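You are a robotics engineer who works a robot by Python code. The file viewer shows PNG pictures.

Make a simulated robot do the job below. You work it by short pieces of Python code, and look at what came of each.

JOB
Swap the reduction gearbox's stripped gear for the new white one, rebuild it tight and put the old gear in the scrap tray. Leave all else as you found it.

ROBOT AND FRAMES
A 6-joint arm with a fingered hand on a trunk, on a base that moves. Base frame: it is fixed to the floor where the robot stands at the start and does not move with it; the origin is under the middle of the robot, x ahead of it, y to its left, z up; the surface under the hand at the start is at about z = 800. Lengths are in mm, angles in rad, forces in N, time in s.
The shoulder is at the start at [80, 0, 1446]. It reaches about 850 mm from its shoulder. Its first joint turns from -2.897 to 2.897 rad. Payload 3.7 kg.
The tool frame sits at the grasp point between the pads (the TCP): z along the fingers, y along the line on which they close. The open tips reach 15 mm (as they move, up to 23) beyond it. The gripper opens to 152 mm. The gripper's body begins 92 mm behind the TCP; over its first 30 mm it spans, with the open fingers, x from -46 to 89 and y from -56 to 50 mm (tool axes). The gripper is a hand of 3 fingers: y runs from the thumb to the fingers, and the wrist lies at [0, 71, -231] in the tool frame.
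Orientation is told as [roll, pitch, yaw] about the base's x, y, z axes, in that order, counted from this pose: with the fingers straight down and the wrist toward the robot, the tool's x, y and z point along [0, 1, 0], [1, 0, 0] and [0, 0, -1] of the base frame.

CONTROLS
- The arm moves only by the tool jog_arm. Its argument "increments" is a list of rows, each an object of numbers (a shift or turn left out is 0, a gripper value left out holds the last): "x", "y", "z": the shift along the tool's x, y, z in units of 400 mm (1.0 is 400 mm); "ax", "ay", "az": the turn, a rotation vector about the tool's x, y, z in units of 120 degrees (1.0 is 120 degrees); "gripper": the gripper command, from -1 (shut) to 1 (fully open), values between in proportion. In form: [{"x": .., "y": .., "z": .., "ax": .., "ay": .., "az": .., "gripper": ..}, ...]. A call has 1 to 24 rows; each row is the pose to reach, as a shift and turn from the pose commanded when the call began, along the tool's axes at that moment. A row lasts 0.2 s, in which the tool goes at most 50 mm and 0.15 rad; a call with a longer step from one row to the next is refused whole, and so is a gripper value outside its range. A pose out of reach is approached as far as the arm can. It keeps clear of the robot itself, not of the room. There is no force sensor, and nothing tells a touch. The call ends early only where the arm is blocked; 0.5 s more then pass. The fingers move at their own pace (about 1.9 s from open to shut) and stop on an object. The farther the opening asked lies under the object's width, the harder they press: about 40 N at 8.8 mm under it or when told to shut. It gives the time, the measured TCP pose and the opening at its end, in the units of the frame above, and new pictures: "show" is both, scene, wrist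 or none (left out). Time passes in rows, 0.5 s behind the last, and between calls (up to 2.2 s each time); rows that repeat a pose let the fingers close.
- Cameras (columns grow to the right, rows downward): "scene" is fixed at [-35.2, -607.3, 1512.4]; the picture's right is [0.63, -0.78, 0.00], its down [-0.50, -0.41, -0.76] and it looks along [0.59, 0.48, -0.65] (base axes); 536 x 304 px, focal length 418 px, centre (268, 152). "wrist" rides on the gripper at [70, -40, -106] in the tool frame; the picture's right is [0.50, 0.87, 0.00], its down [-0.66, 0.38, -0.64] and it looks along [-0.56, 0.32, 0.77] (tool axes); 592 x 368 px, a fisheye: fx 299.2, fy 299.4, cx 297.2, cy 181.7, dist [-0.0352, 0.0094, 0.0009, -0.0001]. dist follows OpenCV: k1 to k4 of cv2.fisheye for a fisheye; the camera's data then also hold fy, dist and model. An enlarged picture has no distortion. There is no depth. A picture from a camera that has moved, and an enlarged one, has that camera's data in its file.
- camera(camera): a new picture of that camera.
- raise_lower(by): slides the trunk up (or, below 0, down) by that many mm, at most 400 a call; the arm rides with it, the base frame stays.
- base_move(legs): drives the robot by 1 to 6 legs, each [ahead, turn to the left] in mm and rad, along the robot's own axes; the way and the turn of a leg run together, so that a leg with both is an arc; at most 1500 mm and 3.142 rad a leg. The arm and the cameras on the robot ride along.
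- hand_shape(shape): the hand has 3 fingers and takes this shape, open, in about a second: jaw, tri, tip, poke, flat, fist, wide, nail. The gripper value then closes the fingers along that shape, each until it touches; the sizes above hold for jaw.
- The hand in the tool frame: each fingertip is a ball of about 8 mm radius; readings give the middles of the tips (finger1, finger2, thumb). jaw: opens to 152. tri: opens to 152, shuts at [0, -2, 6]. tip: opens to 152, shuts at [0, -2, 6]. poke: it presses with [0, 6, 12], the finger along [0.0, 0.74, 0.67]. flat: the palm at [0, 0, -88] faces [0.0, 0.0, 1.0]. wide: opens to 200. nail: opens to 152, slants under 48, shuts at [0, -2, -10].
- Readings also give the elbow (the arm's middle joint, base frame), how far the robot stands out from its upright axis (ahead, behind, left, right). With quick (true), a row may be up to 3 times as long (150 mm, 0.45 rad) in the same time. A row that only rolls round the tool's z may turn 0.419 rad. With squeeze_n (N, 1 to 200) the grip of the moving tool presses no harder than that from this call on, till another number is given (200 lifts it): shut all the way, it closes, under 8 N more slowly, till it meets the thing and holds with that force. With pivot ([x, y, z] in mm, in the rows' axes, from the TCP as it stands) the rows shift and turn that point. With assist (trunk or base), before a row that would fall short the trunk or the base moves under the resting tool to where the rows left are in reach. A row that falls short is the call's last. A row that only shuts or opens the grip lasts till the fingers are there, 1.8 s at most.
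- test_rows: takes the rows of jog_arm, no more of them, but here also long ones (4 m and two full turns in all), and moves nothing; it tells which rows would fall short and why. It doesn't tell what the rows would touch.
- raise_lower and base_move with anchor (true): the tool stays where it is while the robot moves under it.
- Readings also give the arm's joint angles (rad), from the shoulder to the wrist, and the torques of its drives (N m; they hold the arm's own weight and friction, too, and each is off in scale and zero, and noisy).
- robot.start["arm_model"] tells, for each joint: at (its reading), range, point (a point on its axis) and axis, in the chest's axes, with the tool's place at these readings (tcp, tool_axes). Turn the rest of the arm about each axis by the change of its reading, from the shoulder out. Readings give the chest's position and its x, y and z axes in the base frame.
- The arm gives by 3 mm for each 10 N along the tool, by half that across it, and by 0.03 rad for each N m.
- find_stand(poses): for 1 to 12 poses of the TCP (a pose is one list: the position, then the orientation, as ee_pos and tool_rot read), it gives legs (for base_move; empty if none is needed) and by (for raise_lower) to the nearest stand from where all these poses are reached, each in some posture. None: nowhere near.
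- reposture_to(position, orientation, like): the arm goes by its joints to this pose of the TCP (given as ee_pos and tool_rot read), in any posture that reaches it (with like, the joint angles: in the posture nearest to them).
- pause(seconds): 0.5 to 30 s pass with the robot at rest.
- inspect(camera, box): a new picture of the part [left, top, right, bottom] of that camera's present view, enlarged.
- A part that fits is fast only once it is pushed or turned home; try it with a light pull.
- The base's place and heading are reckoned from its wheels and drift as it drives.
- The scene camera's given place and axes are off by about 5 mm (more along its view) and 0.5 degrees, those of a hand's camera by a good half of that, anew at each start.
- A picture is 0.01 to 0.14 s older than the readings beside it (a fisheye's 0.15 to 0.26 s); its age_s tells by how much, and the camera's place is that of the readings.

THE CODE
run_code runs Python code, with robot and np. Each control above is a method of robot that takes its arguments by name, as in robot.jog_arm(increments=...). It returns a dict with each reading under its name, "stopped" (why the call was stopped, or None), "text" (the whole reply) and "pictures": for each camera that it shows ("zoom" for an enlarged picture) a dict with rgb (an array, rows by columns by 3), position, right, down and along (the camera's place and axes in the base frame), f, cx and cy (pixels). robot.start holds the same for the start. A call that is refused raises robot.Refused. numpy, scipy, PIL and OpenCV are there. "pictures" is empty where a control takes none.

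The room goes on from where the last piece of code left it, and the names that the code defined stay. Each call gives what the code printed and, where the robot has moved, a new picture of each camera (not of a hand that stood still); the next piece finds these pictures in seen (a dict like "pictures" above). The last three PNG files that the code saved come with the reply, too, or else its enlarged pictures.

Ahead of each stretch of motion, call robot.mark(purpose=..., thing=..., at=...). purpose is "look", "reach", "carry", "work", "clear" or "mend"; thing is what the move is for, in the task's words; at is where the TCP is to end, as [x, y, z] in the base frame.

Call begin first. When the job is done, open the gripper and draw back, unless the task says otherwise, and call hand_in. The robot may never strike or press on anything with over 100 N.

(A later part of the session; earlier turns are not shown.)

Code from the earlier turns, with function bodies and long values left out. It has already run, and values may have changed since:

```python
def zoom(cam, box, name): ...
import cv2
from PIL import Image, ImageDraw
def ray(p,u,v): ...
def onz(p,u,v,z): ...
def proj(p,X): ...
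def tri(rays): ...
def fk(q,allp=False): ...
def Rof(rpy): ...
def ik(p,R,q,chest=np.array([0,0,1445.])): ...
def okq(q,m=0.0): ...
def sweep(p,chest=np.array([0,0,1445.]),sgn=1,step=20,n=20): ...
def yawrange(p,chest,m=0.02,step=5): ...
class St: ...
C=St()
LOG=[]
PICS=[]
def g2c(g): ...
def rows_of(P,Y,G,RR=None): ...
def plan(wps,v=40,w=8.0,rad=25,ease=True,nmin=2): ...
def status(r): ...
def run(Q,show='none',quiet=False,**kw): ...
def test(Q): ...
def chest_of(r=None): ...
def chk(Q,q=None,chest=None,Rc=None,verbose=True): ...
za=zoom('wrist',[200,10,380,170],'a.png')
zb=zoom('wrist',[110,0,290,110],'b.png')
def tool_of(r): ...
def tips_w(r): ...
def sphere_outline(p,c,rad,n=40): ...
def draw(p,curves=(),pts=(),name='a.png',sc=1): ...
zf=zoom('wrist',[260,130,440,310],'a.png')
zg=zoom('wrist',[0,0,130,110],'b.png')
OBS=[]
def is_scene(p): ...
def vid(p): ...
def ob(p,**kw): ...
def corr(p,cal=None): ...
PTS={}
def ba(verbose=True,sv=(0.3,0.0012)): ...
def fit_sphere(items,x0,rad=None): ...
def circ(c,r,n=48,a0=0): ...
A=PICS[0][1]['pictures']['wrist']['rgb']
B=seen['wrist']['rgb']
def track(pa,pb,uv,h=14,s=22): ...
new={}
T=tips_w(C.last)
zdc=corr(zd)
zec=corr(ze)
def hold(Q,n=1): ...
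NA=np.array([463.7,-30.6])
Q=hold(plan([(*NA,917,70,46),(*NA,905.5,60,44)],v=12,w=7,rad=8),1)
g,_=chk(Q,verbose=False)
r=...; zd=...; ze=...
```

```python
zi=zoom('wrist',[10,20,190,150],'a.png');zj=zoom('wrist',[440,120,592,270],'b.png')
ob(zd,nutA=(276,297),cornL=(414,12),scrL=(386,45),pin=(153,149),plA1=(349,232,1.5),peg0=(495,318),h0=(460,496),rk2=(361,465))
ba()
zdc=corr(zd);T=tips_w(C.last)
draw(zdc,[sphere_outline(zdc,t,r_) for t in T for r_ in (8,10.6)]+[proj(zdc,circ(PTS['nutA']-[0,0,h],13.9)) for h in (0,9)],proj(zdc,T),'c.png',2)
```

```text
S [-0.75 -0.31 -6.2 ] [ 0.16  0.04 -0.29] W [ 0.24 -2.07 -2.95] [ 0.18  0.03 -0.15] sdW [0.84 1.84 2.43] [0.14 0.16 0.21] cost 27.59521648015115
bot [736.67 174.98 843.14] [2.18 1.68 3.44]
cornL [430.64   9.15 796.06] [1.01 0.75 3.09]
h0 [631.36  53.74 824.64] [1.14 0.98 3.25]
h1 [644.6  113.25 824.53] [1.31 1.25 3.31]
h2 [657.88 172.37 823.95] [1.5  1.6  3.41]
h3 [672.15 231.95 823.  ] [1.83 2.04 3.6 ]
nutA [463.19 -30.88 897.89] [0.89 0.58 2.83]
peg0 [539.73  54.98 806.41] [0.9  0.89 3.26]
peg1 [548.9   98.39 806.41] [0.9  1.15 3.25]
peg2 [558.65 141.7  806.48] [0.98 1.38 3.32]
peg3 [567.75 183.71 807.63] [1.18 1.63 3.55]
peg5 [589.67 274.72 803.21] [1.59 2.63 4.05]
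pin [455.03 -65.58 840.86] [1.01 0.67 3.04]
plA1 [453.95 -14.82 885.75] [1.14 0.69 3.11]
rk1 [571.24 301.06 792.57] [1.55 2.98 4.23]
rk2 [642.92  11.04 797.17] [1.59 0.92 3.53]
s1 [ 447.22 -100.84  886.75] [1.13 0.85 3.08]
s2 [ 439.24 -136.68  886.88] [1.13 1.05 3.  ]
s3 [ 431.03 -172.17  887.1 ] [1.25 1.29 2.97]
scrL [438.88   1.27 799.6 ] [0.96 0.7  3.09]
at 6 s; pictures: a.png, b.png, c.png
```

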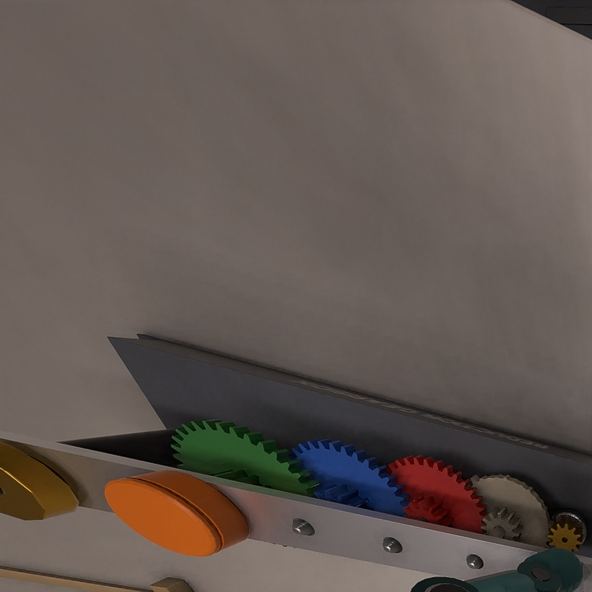

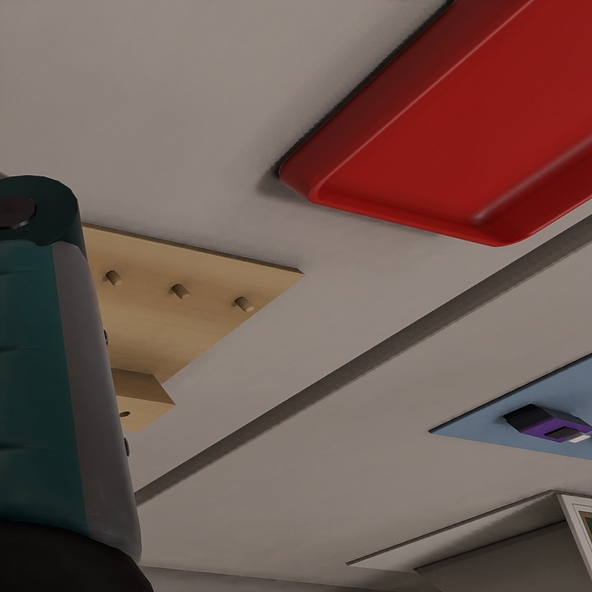

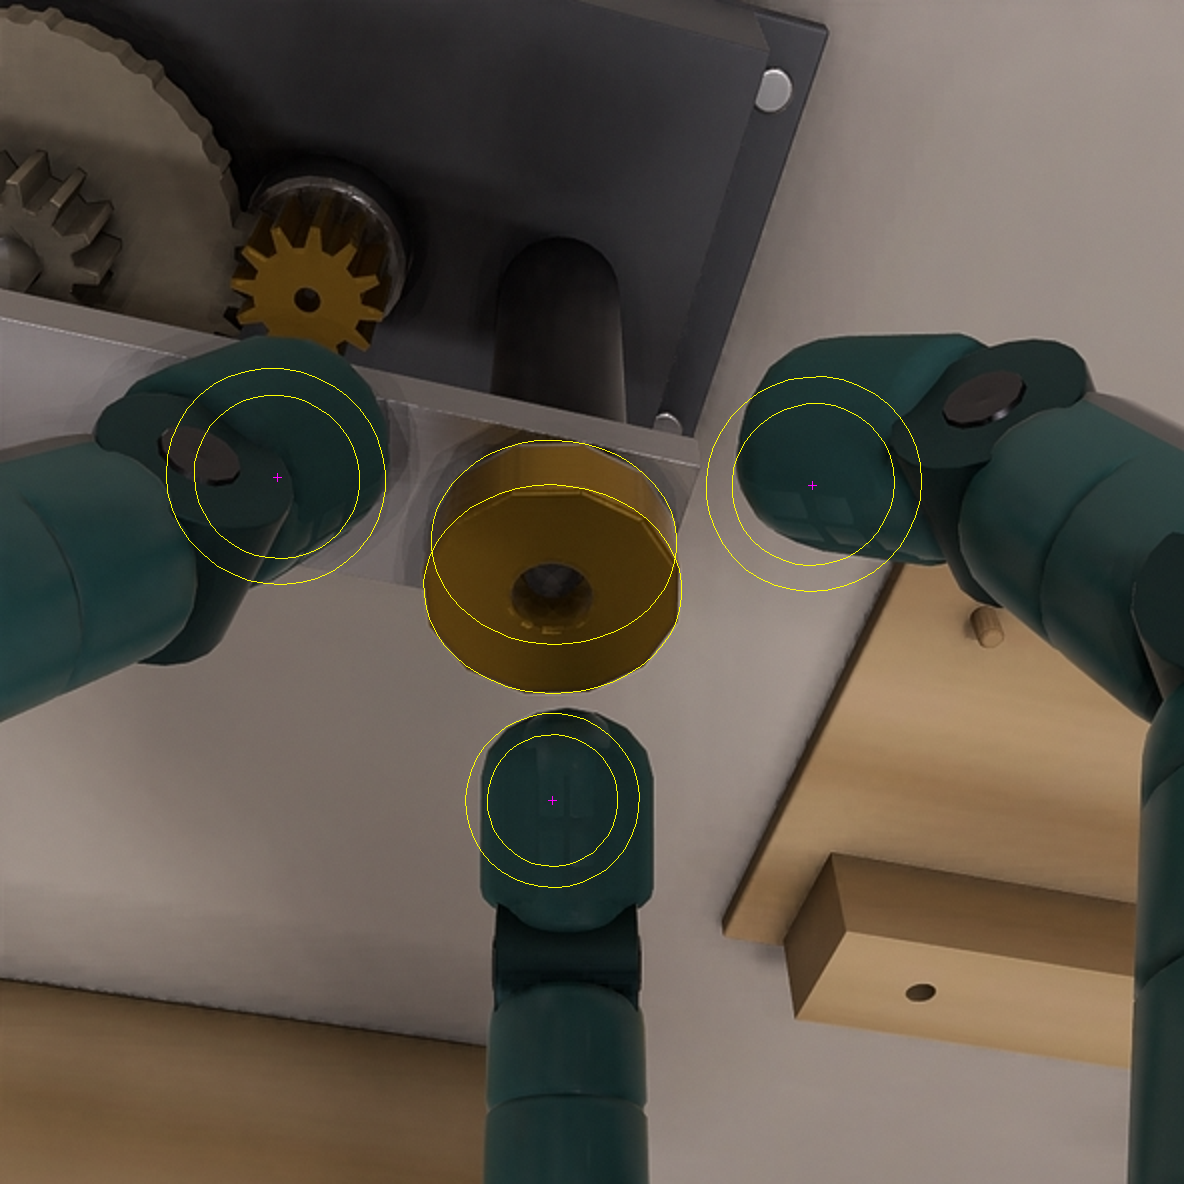

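```python
NA=np.array([463.5,-32.0])
def centre(r=None):
    r=r or C.last;T=tips_w(r);A=2*(T[1:,:2]-T[0,:2]);b=(T[1:,:2]**2).sum(1)-(T[0,:2]**2).sum()
    c=np.linalg.solve(A,b);return c,np.linalg.norm(T[0,:2]-c),T[:,2]
robot.mark(purpose='reach',thing='left thumb nut of the gearbox',at=[*NA,905.5])
r=run([[*NA,905.5,60,34],[*NA,905.5,60,0]],squeeze_n=40)
print(centre());print(r['text'])
zd=zoom('wrist',[215,90,375,230],'a.png');ze=zoom('scene',[175,125,245,165],'b.png')
```

```text
t 7.5 pos [462.9, -31.8, 906.5] rot [ 0.11 -0.17 60.16] gap 21.6 stopped None | err [-0.6  0.2  1. ]
  tips [[15.8, 9.6, 6.3], [-15.8, 8.5, 6.1], [-0.5, -16.5, 4.5]] q [-0.068, 0.377, 0.0, 1.18, -0.602, -1.925, -1.089] tq [-1.87, 13.16, -1.68, 5.57, -0.7, -0.2, 0.43] chest [1.2, 0.0, 1479.1]
(array([463.23, -30.64]), np.float64(17.674662378031208), array([900.26, 900.39, 901.95]))
time_s: 7.5
ee_pos: [462.9, -31.8, 906.5]
tool_rot: [0.002, -0.003, 1.05]
finger_gap: 21.6
shape: jaw
fingertips: [[15.8, 9.6, 6.3], [-15.8, 8.5, 6.1], [-0.5, -16.5, 4.5]]
joint angles: [-0.068, 0.377, 0.0, 1.18, -0.602, -1.925, -1.089]
joint torques: [-1.87, 13.16, -1.68, 5.57, -0.7, -0.2, 0.43]
elbow: [237.1, 12.6, 1173.4]
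joints allow a turn about the tool's z of: [0.175, -1.92]
trunk travel left (down, up): [-840.0, 0.0]
robot x, y, heading: [-1.1, 1.8, -0.003]
stands out: [546.0, 268.0, 304.0, 304.0]
chest position: [1.2, 0.0, 1479.1]
chest axes: [[1.0, 0.0001, 0.0], [-0.0001, 1.0, 0.0], [0.0, 0.0, 1.0]]
at 8 s; pictures: scene, wrist, a.png, b.png
```

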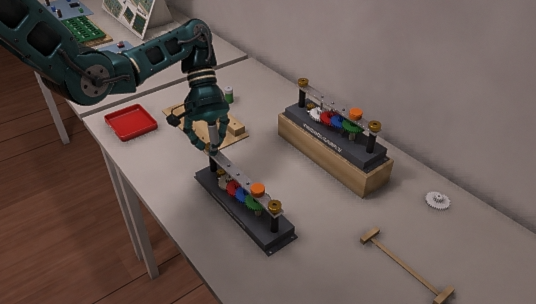

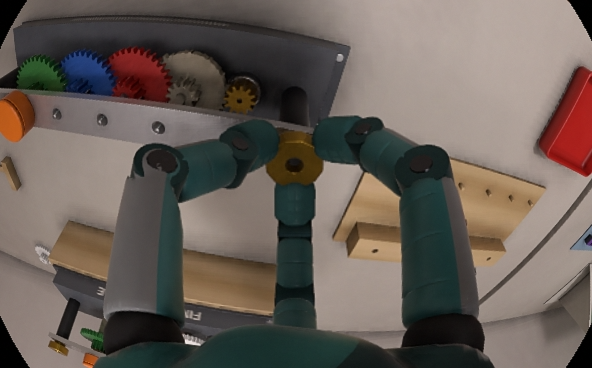

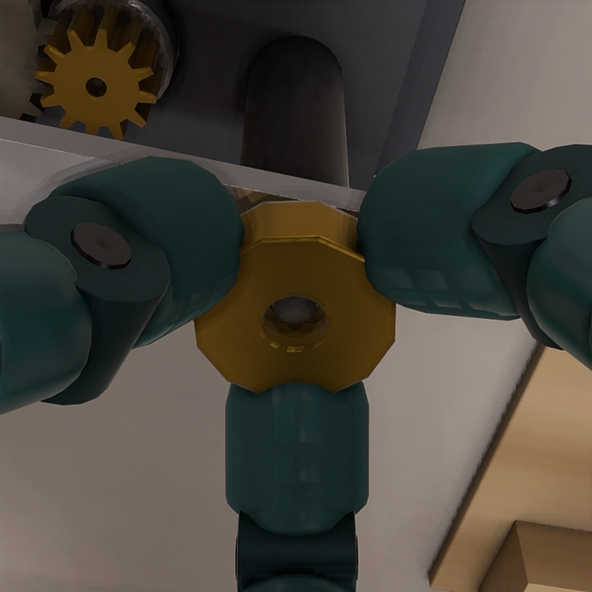

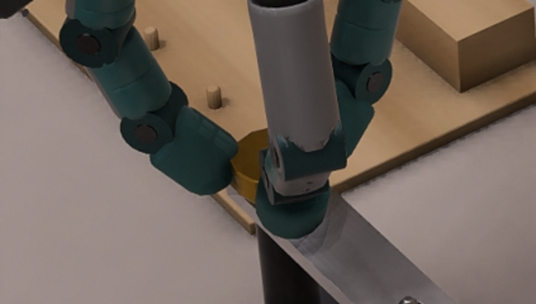

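```python
NA=np.array([463.3,-31.5])
Q=hold(plan([(*NA,907,75,0),(*NA,907.3,165,0)],w=13,rad=0.1),1)
print(chk(Q,verbose=False)[0],Q[:,3])
robot.mark(purpose='work',thing='left thumb nut: unscrew',at=[*NA,907.3])
try:
    r=run(Q)
except robot.Refused as e: print('refused',e)
print(centre())
zd=zoom('wrist',[215,90,375,230],'a.png');ze=zoom('scene',[175,125,245,165],'b.png')
```

```text
True [ 67.    78.67  90.33 102.   113.67 125.33 137.   148.67 160.33 165.   165.  ]
t 10.3 pos [472.6, -33.1, 907.8] rot [  0.23   0.97 165.24] gap 20.3 stopped None | err [ 9.3 -1.6  0.5]
  tips [[17.9, 10.1, 6.0], [-17.1, 10.2, 7.1], [-0.5, -4.1, -1.8]] q [0.042, 0.054, 0.0, 1.641, -0.171, -0.997, -2.885] tq [-3.3, 2.76, -1.36, 4.73, 0.68, -2.18, 0.2] chest [4.2, -0.6, 1479.2]
(array([459.14, -30.  ]), np.float64(17.89880235445058), array([901.7 , 900.46, 909.67]))
at 10 s; pictures: scene, wrist, a.png, b.png
```

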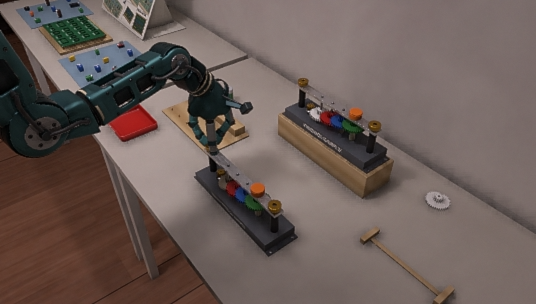

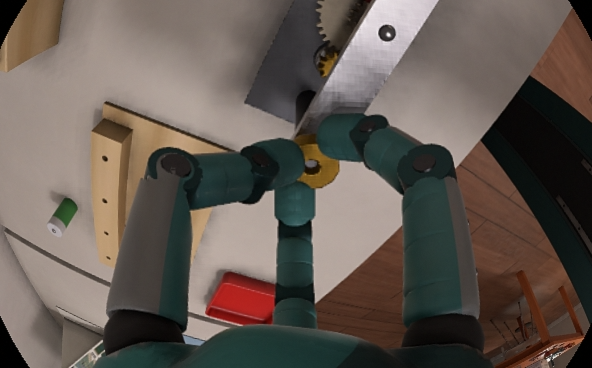

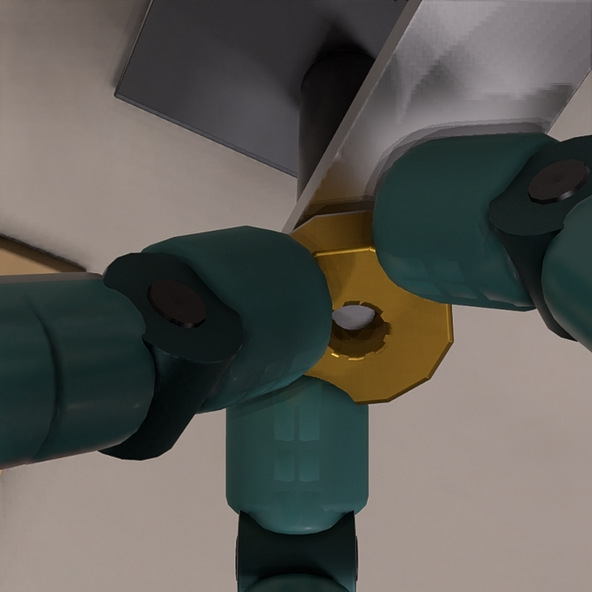

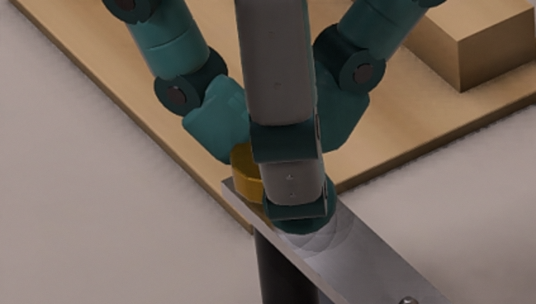

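```python
robot.mark(purpose='work',thing='left thumb nut: let go and turn back for the next stroke',at=[*NA,906])
r=run([[*NA,907.3,165,44]],quiet=True);status(r)
Q=hold(plan([(*NA,909,150,44),(*NA,909,80,44),(*NA,906,60,42)],w=18,rad=0.1),1)
print(chk(Q,verbose=False)[0],Q[:,3])
Q[:,2]=907.3  # pure roll
r=run(Q)
zd=zoom('wrist',[215,90,375,230],'a.png');ze=zoom('scene',[175,125,245,165],'b.png')
```

```text
t 12.1 pos [463.7, -31.6, 908.0] rot [  0.    -0.11 165.01] gap 44.7 stopped None | err [ 0.4 -0.1  0.7]
  tips [[25.6, 15.5, 6.8], [-26.0, 15.3, 6.1], [0.3, -30.2, 6.0]] q [0.042, 0.051, 0.0, 1.648, -0.166, -1.021, -2.887] tq [-2.6, 8.79, -1.28, 5.97, 0.01, 0.43, 0.28] chest [-0.4, 0.2, 1478.6]
True [154.5 137.  119.5 102.   84.5  67.   60.   60. ]
t 14.0 pos [463.8, -31.8, 908.4] rot [-0.17 -0.11 59.82] gap 41.9 stopped None | err [ 0.5 -0.3  1.1]
  tips [[24.5, 14.0, 6.8], [-24.8, 13.9, 6.2], [0.7, -29.0, 6.5]] q [-0.07, 0.379, 0.0, 1.187, -0.606, -1.936, -1.087] tq [-2.24, 11.59, -1.61, 4.79, -0.4, -0.29, 0.23] chest [-0.4, 0.4, 1478.7]
at 14 s; pictures: scene, wrist, a.png, b.png
```

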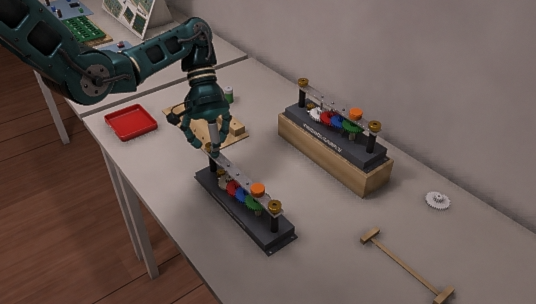

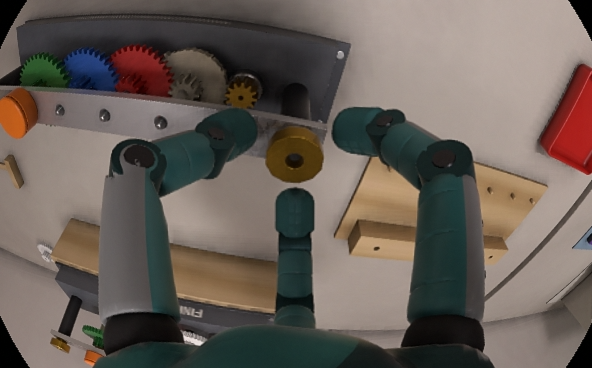

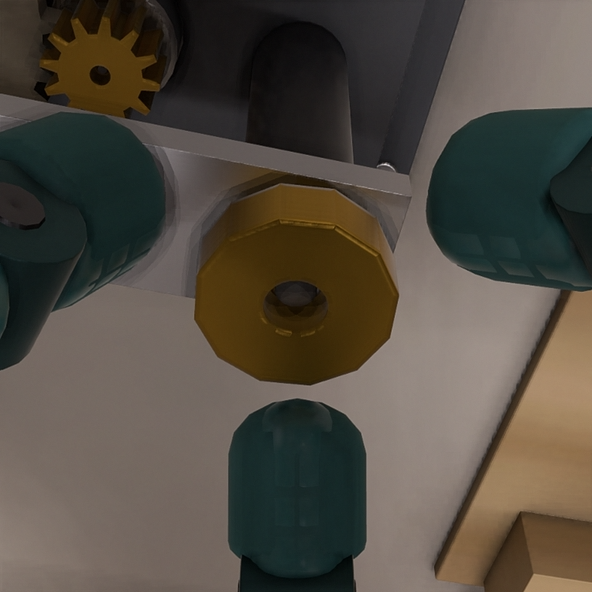

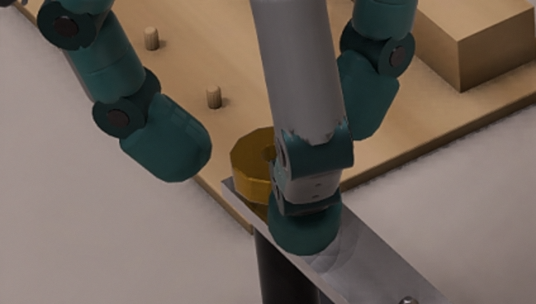

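```python
STORE={}
def snap(tag,wbox=[215,90,375,230],sbox=None,save=True):
    d=dict(r=C.last)
    d['w']=robot.inspect(camera='wrist',box=wbox)['pictures']['zoom']
    if sbox is not None: d['s']=robot.inspect(camera='scene',box=sbox)['pictures']['zoom']
    STORE[tag]=d
    if save:
        Image.fromarray(d['w']['rgb']).save('a.png')
        if sbox is not None: Image.fromarray(d['s']['rgb']).save('b.png')
    return d
STORE['A1_open']=dict(w=zd,s=ze,r=C.last)
def roll(y1,z=None,gap=None,w=15,tail=True):
    y0=C.yaw;n=max(2,int(np.ceil(abs(y1-y0)/w))+1);wt=np.ones(n)
    if n>=4: wt[0]=0.6;wt[-1]=0.4
    u=np.cumsum(wt)/wt.sum()
    z=C.p[2] if z is None else z;gap=C.gap if gap is None else gap
    return np.array([[C.p[0],C.p[1],C.p[2]+(z-C.p[2])*t,y0+(y1-y0)*t,gap] for t in u])
NA=np.array([463.4,-31.7])
robot.mark(purpose='work',thing='left thumb nut: unscrew',at=[*NA,905.5])
r=run([[*NA,905.5,56,34],[*NA,905.5,56,0]],squeeze_n=12);print(centre())
d=snap('A2_grip',sbox=[175,125,245,165],save=False);Image.fromarray(d['w']['rgb']).save('c.png')
r=run(roll(166,w=14));print(centre())
d=snap('A2_end',sbox=[175,125,245,165])
```

```text
t 15.6 pos [462.7, -32.8, 905.6] rot [ 0.11  0.06 56.04] gap 23.4 stopped None | err [-0.7 -1.1  0.1]
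  tips [[16.3, 9.5, 6.3], [-16.9, 9.1, 5.7], [0.2, -19.2, 5.9]] q [-0.063, 0.391, 0.0, 1.157, -0.581, -1.957, -1.025] tq [-2.72, 12.63, -1.03, 4.87, -0.21, -0.29, 0.3] chest [-0.1, 0.0, 1478.6]
(array([462.78, -33.  ]), np.float64(19.086895981348082), array([899.32, 899.86, 899.72]))
t 17.9 pos [464.9, -31.8, 906.3] rot [  0.34   0.   166.04] gap 23.8 stopped None | err [ 1.5 -0.1  0.8]
  tips [[16.3, 9.5, 6.3], [-16.9, 9.9, 4.3], [0.2, -19.2, 5.9]] q [0.044, 0.049, 0.0, 1.642, -0.157, -1.007, -2.908] tq [-2.47, 6.34, -1.1, 5.68, 0.39, -0.11, 0.29] chest [1.0, -1.0, 1479.4]
(array([464.98, -31.42]), np.float64(19.225028808127767), array([900.1, 901.9, 900.4]))
at 18 s; pictures: scene, wrist, c.png, a.png, b.png
```

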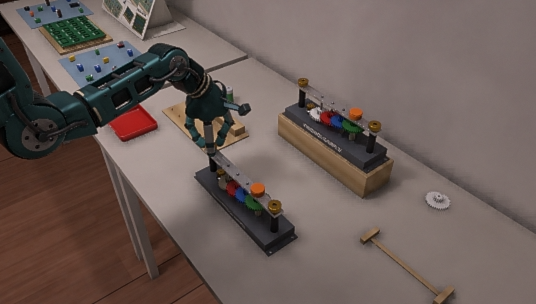

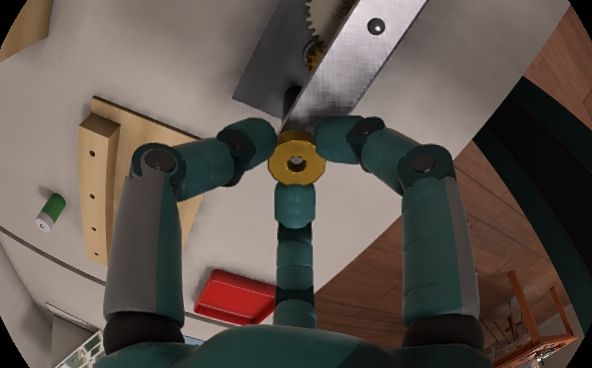

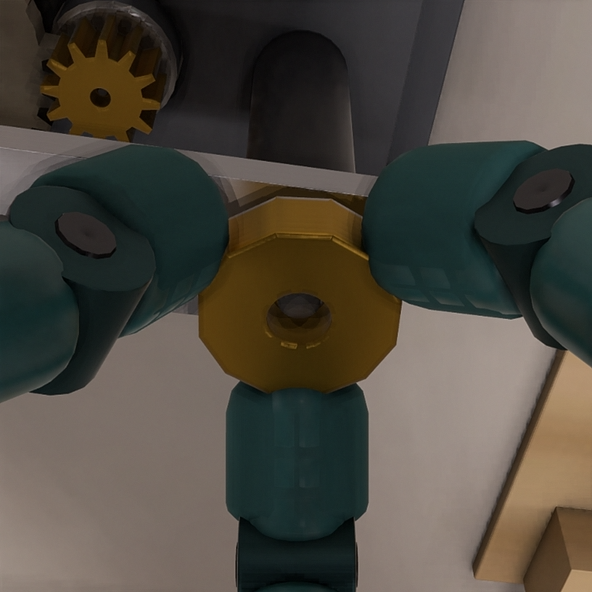

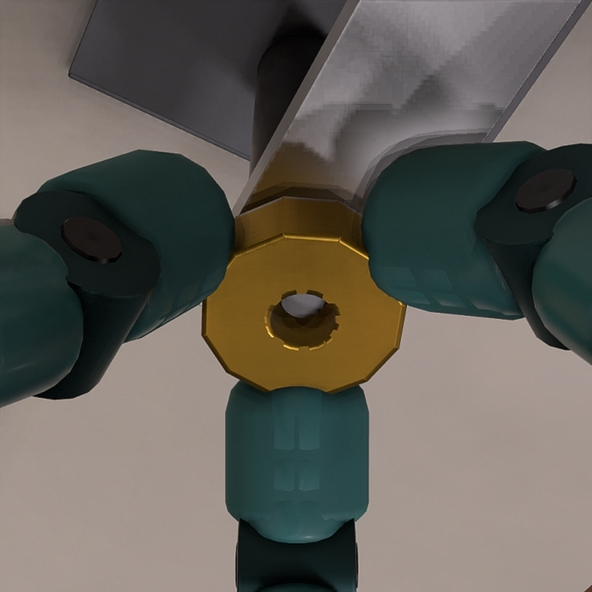

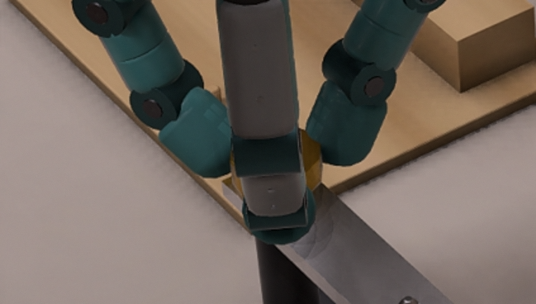

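```python
NA=np.array([463.7,-32.2])
def back(xy,z,y1,gap=38,w=20):
    r=run([[*C.p,C.yaw,gap]],quiet=True)
    Q=roll(y1,w=w);
    r=run(Q,quiet=True);return r
robot.mark(purpose='work',thing='left thumb nut: unscrew',at=[*NA,906])
r=back(NA,905.5,56);status(r)
d=snap('A2_open',sbox=[175,125,245,165],save=False)
r=run([[*NA,906,56,32],[*NA,906,56,0]],squeeze_n=12,quiet=True)
r=run(roll(166,z=906.5,w=16));print(centre())
d2=snap('A3_end',save=False)
s0=STORE['A1_open']['s'];s1=d['s']
A=np.hstack([s0['rgb'][110:230,200:320],s1['rgb'][110:230,200:320]])
Image.fromarray(A).resize((1200,600),Image.BICUBIC).save('a.png')
Image.fromarray(np.hstack([d['w']['rgb'],d2['w']['rgb']])).save('b.png')
print(track(s0,s1,(250,140),h=14,s=8)[0]-[250,140],track(s0,s1,(250,190),h=10,s=8)[0]-[250,190],track(s0,s1,(213,97),h=14,s=8)[0]-[213,97],s0['f'])
```

```text
t 21.3 pos [463.4, -31.8, 905.0] rot [ 0.    0.   55.86] gap 37.7 stopped None | err [ 0.  -0.1 -0.5]
  tips [[24.0, 13.9, 6.0], [-24.5, 14.0, 6.3], [-1.0, -26.6, 5.9]] q [-0.065, 0.391, 0.0, 1.155, -0.583, -1.957, -1.021] tq [-2.65, 12.66, -1.32, 4.9, -0.33, -0.28, 0.22] chest [-1.2, 0.3, 1480.2]
t 24.1 pos [464.8, -31.2, 905.8] rot [  0.29   0.23 165.99] gap 31.6 stopped None | err [ 1.1  1.  -0.7]
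  tips [[17.4, 10.2, 4.8], [-15.5, 8.8, 3.6], [-0.2, -18.8, 3.6]] q [0.042, 0.049, 0.0, 1.644, -0.161, -1.007, -2.902] tq [-2.11, 8.3, -1.79, 6.74, 0.12, 0.74, 0.23] chest [-0.9, 0.4, 1480.3]
(array([464.38, -32.51]), np.float64(18.964181686419913), array([901.05, 902.09, 902.27]))
[-3.74  1.23] [-2.23 -1.75] [ 0.03 -0.03] 3173.9
at 24 s; pictures: scene, wrist, a.png, b.png
```

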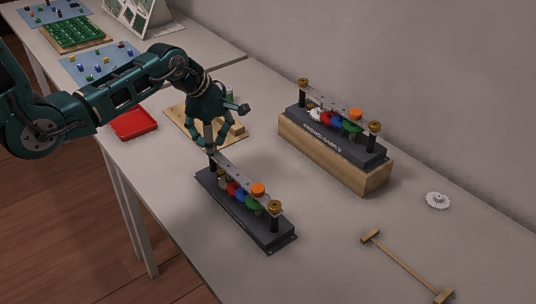

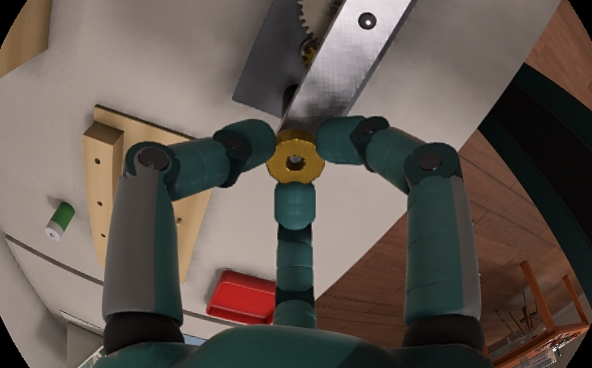

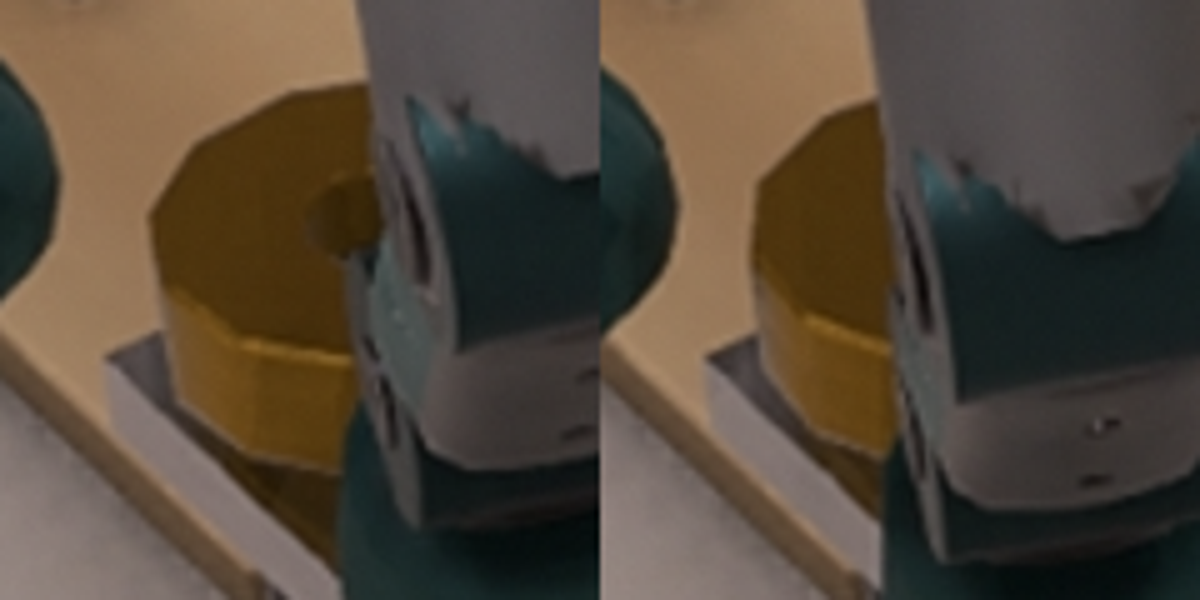

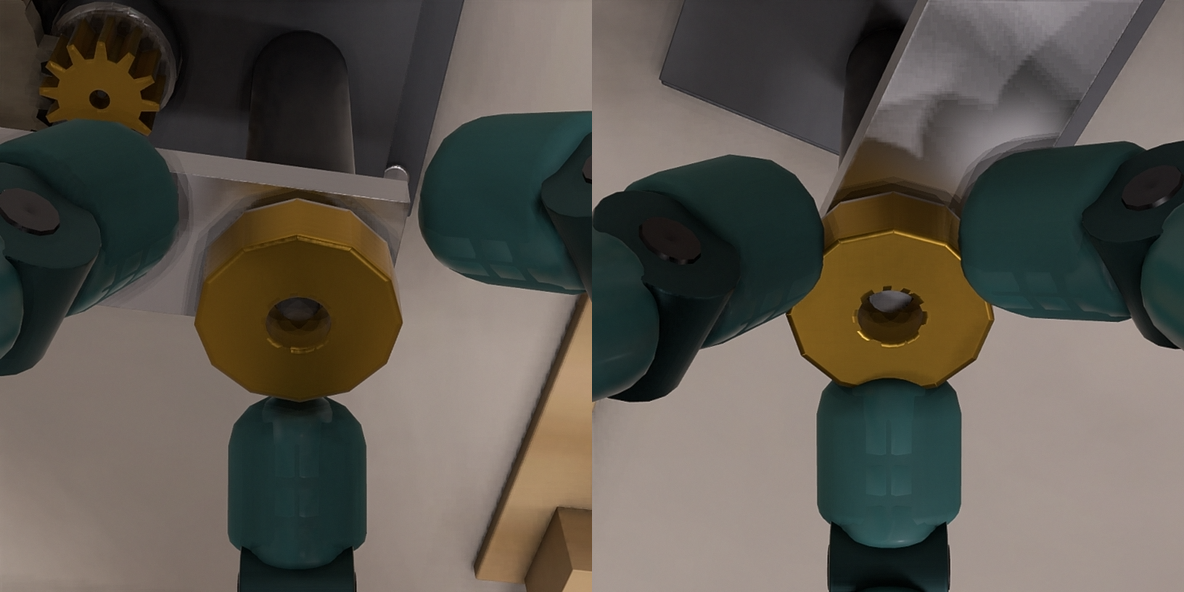

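```python
def show(imgs,name='a.png',sc=2,crop=None):
    L=[]
    for im in imgs:
        a=im['rgb'] if isinstance(im,dict) else im
        if crop: a=a[crop[1]:crop[3],crop[0]:crop[2]]
        L.append(a)
    A=np.hstack(L);Image.fromarray(A).resize((int(A.shape[1]*sc),int(A.shape[0]*sc)),Image.BICUBIC).save(name)
show([STORE['A1_open']['w'],STORE['A2_open']['w']],'a.png',3,(180,140,430,410))
show([STORE['A2_end']['w'],STORE['A3_end']['w']],'b.png',3,(180,140,430,410))
for l in LOG[-5:]: print(l['time_s'],l['finger_gap'],l['fingertips'],l['ee_pos'])
```

```text
17.9 23.8 [[16.3, 9.5, 6.3], [-16.9, 9.9, 4.3], [0.2, -19.2, 5.9]] [464.9, -31.8, 906.3]
19.3 38.0 [[25.0, 14.7, 6.8], [-24.5, 14.0, 6.3], [-1.0, -26.6, 5.9]] [463.4, -31.3, 905.3]
21.3 37.7 [[24.0, 13.9, 6.0], [-24.5, 14.0, 6.3], [-1.0, -26.6, 5.9]] [463.4, -31.8, 905.0]
22.1 32.0 [[17.4, 10.2, 4.8], [-16.1, 9.1, 3.6], [-0.2, -18.8, 3.6]] [464.6, -31.5, 905.4]
24.1 31.6 [[17.4, 10.2, 4.8], [-15.5, 8.8, 3.6], [-0.2, -18.8, 3.6]] [464.8, -31.2, 905.8]
at 24 s; pictures: a.png, b.png
```

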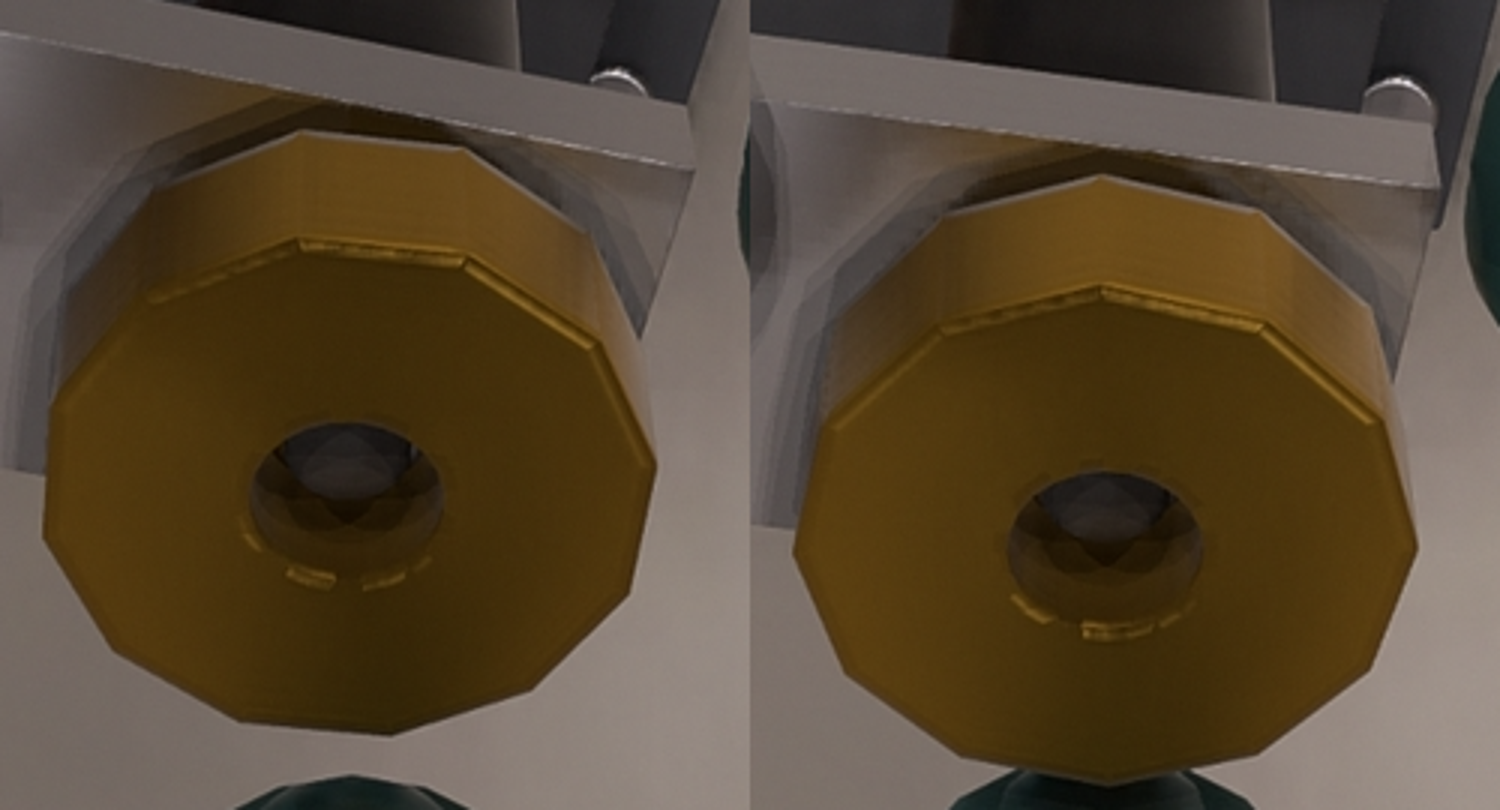

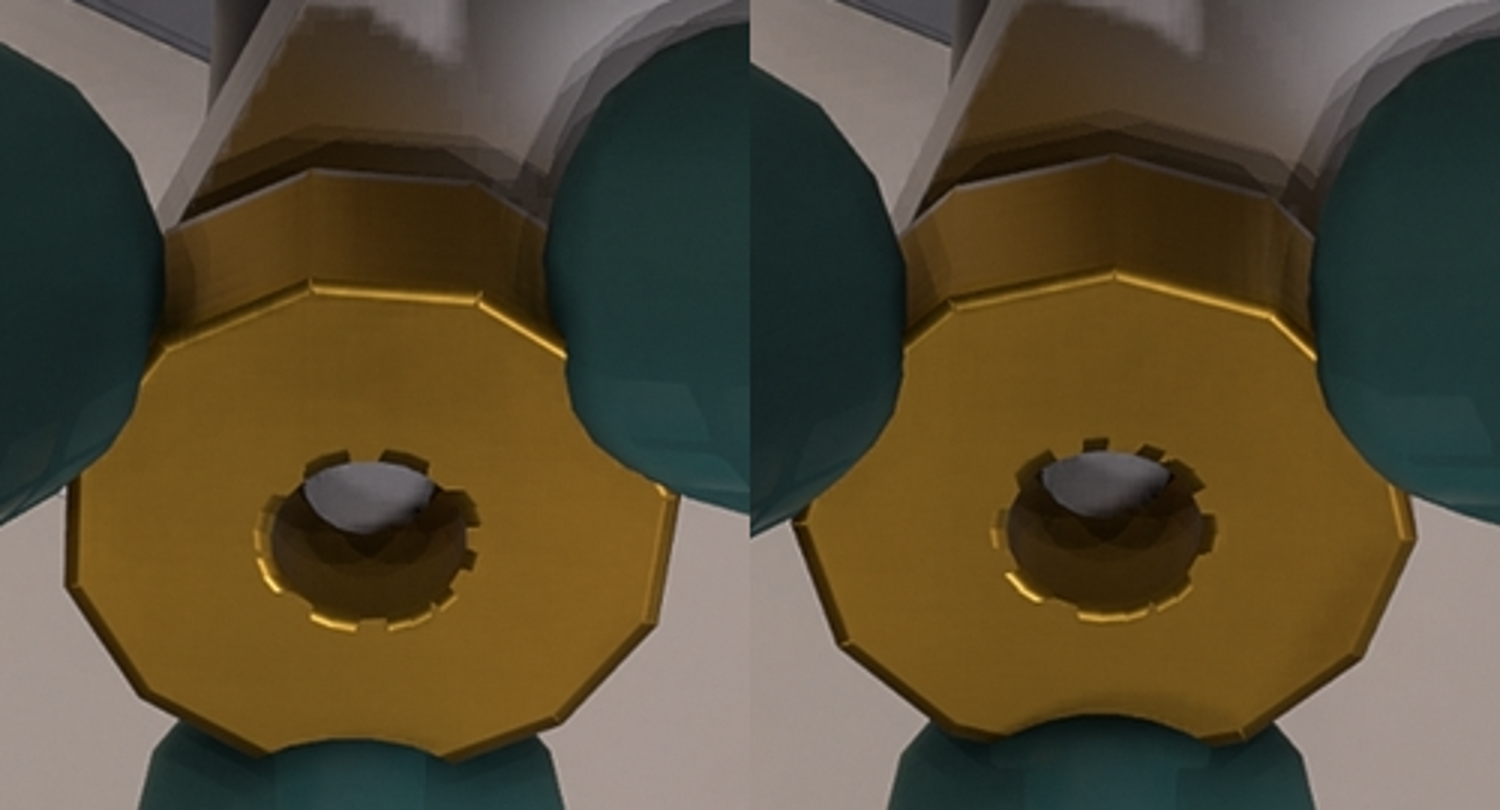

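```python
def seq(*parts):
    sv=(C.p.copy(),C.yaw,C.gap);out=[]
    for f in parts:
        q=np.atleast_2d(np.array(f(),float));out.append(q);C.p=q[-1,:3].copy();C.yaw=q[-1,3];C.gap=q[-1,4]
    C.p,C.yaw,C.gap=sv;return np.vstack(out)
def grip(g): return [[*C.p,C.yaw,g]]
def rollto(xy,z,y1,w):
    Q=roll(y1,z=z,w=w);t=(Q[:,3]-C.yaw)/(y1-C.yaw)
    Q[:,:2]=C.p[:2]+np.outer(t,np.array(xy)-C.p[:2]);return Q
def stroke(xy,y0,y1,z0,z1,sq=12,gap=38,w=17,quiet=False):
    Q=seq(lambda:grip(gap),lambda:hold(rollto(xy,z0,y0,21),1),lambda:grip(0),lambda:rollto(xy,z1,y1,w))
    return run(Q,squeeze_n=sq,quiet=quiet)
robot.mark(purpose='work',thing='left thumb nut: unscrew',at=[*NA,907])
ims=[STORE['A3_end']['w']]
for k in (4,5):
    r=stroke(NA,54,167,905.8,907.5);ims.append(snap(f'A{k}_end',save=False)['w'])
show(ims,'a.png',2,(180,140,430,410))
```

```text
t 29.8 pos [463.3, -31.4, 906.4] rot [ -0.17   0.11 166.96] gap 23.1 stopped None | err [-0.4  0.8 -1.1]
  tips [[17.3, 9.1, 6.2], [-16.0, 9.8, 6.2], [0.2, -18.3, 6.7]] q [0.052, 0.047, 0.0, 1.648, -0.131, -1.005, -2.936] tq [-1.4, 9.39, -1.46, 7.53, -0.43, 0.55, 0.11] chest [1.7, 0.1, 1480.0]
t 36.2 pos [463.7, -32.2, 906.8] rot [  0.17   0.17 166.85] gap 23.0 stopped None | err [ 0.   0.  -0.7]
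  tips [[17.3, 9.1, 6.2], [-15.8, 9.0, 5.4], [-0.3, -18.4, 5.1]] q [0.049, 0.047, 0.0, 1.648, -0.143, -1.007, -2.927] tq [-2.64, 10.19, -1.44, 7.51, 0.06, 0.97, 0.29] chest [1.2, -0.2, 1480.0]
at 36 s; pictures: scene, wrist, a.png
```

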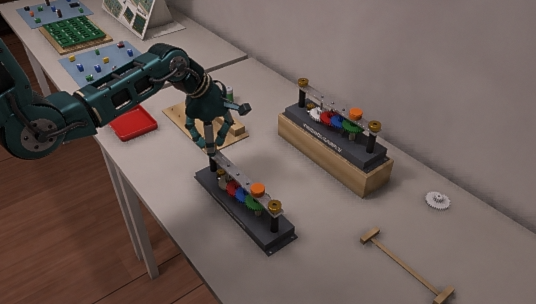

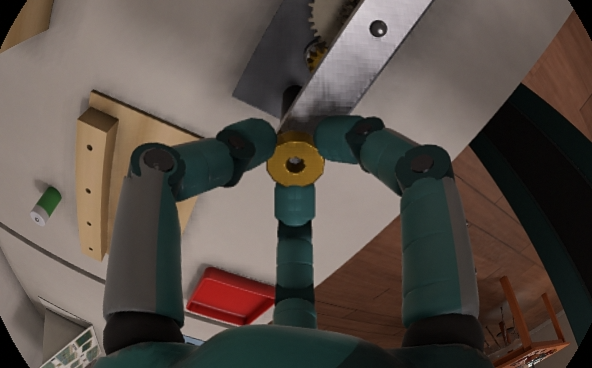

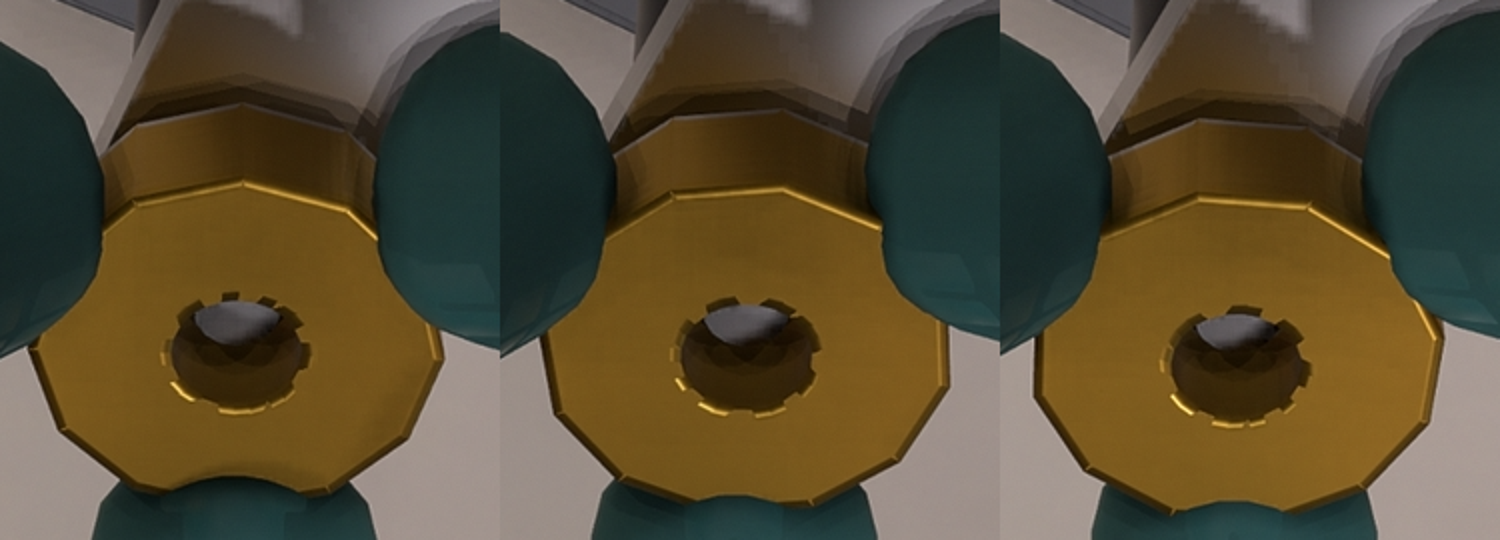

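```python
r=stroke(NA,54,167,906.2,909.2);ims.append(snap('A6_end',save=False)['w'])
show(ims[-3:],'a.png',2,(180,140,430,410))
```

```text
t 42.2 pos [463.8, -31.1, 908.3] rot [  0.06   0.29 167.02] gap 24.4 stopped None | err [ 0.1  1.1 -0.9]
  tips [[17.3, 9.1, 6.2], [-15.8, 9.0, 5.4], [-0.3, -18.4, 5.1]] q [0.047, 0.044, 0.0, 1.656, -0.138, -1.009, -2.932] tq [-1.86, 9.62, -1.22, 6.9, -0.7, 0.19, -0.07] chest [1.8, 0.3, 1480.0]
at 42 s; pictures: scene, wrist, a.png
```

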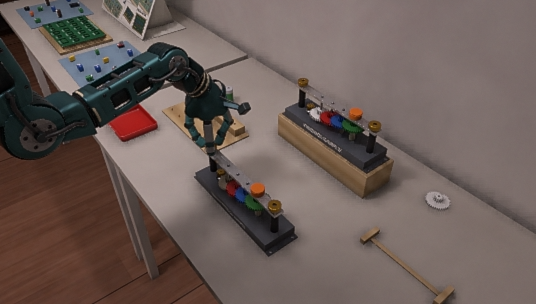

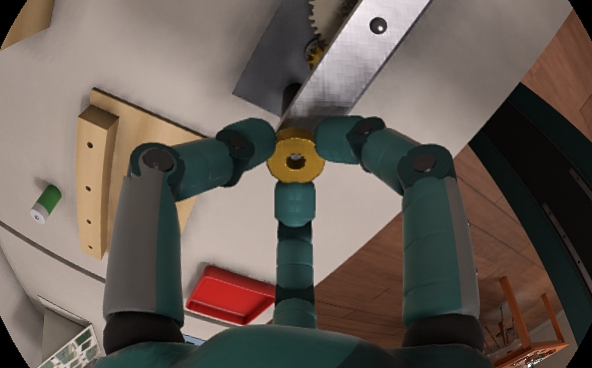

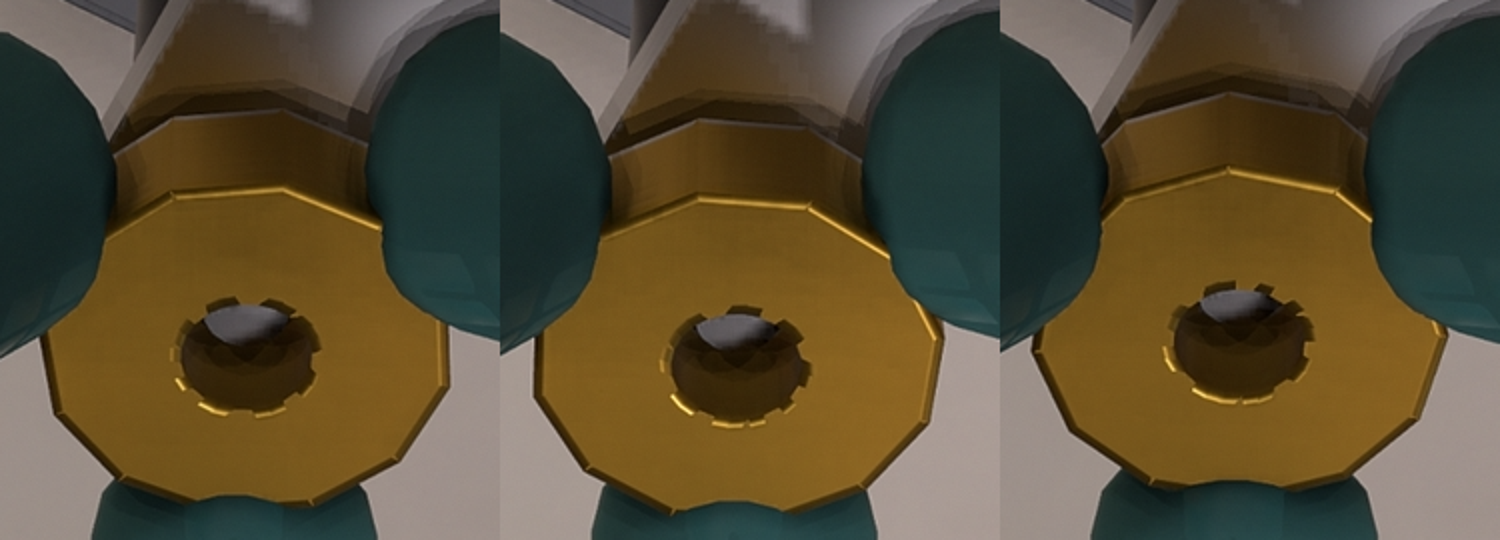

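```python
r=stroke(NA,54,167,906.2,909.0);ims.append(snap('A7_end',save=False)['w'])
show(ims[-3:],'a.png',2,(180,140,430,410))
```

```text
t 48.1 pos [465.0, -31.5, 908.0] rot [  0.06   0.29 167.02] gap 21.4 stopped None | err [ 1.3  0.7 -1. ]
  tips [[17.3, 9.1, 6.2], [-15.8, 9.0, 5.4], [0.7, -18.1, 6.1]] q [0.049, 0.044, 0.0, 1.656, -0.138, -1.009, -2.932] tq [-2.51, 9.26, -1.21, 7.86, 0.27, 0.51, 0.3] chest [2.2, -0.4, 1480.0]
at 48 s; pictures: scene, wrist, a.png
```

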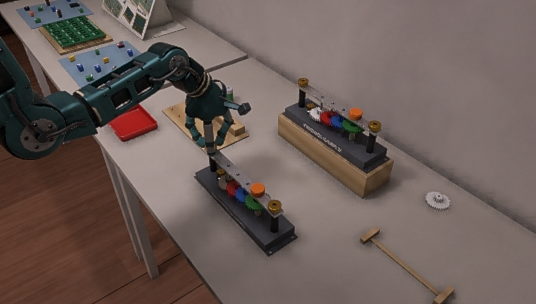

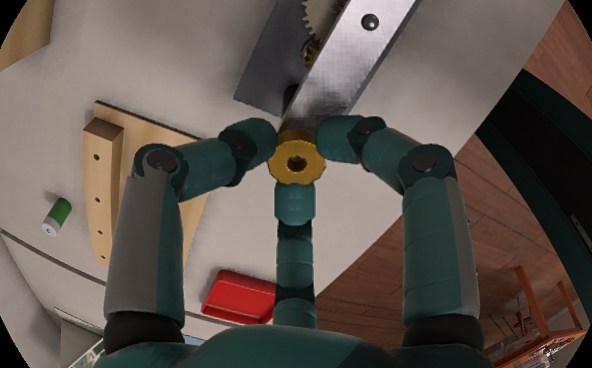

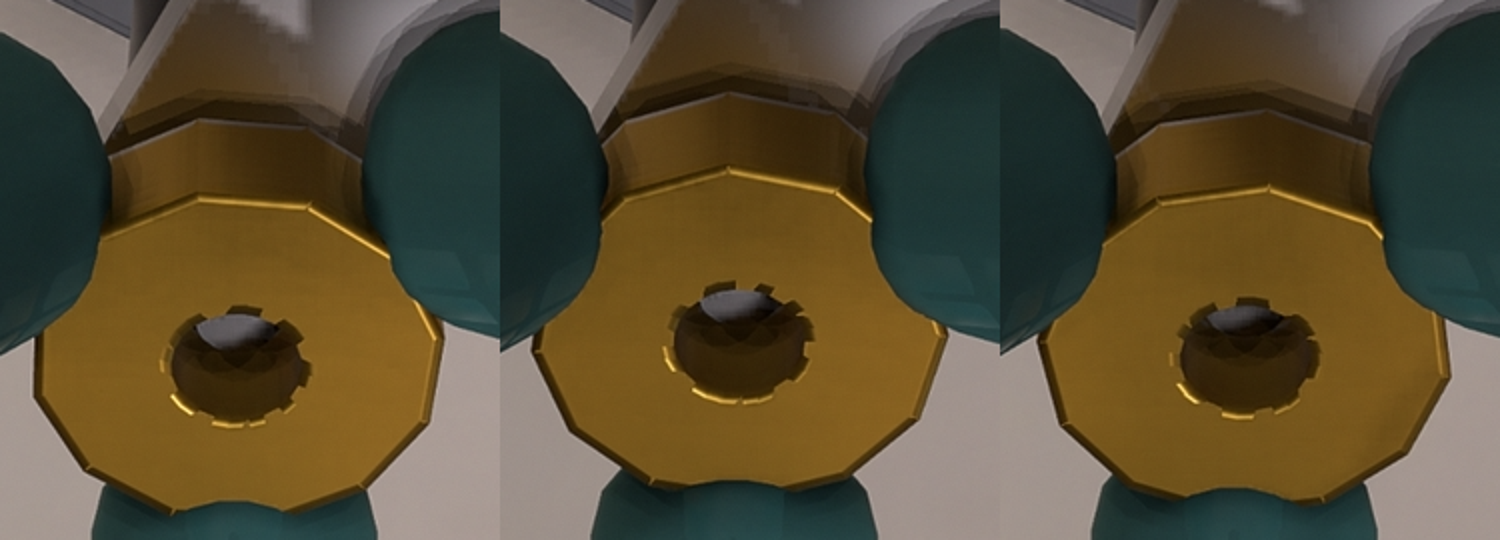

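```python
r=stroke(NA,54,167,906.5,909.5);ims.append(snap('A8_end',save=False)['w'])
show(ims[-3:],'a.png',2,(180,140,430,410))
```

```text
t 54.0 pos [465.1, -30.2, 906.4] rot [  0.06  -0.17 166.79] gap 21.0 stopped None | err [ 1.4  2.  -3.1]
  tips [[17.3, 9.1, 6.2], [-17.1, 9.8, 6.4], [0.7, -18.1, 6.1]] q [0.047, 0.049, 0.0, 1.651, -0.138, -1.019, -2.929] tq [-2.32, 8.22, -1.18, 7.55, 0.15, 0.1, 0.19] chest [2.5, -0.2, 1478.6]
at 54 s; pictures: scene, wrist, a.png
```

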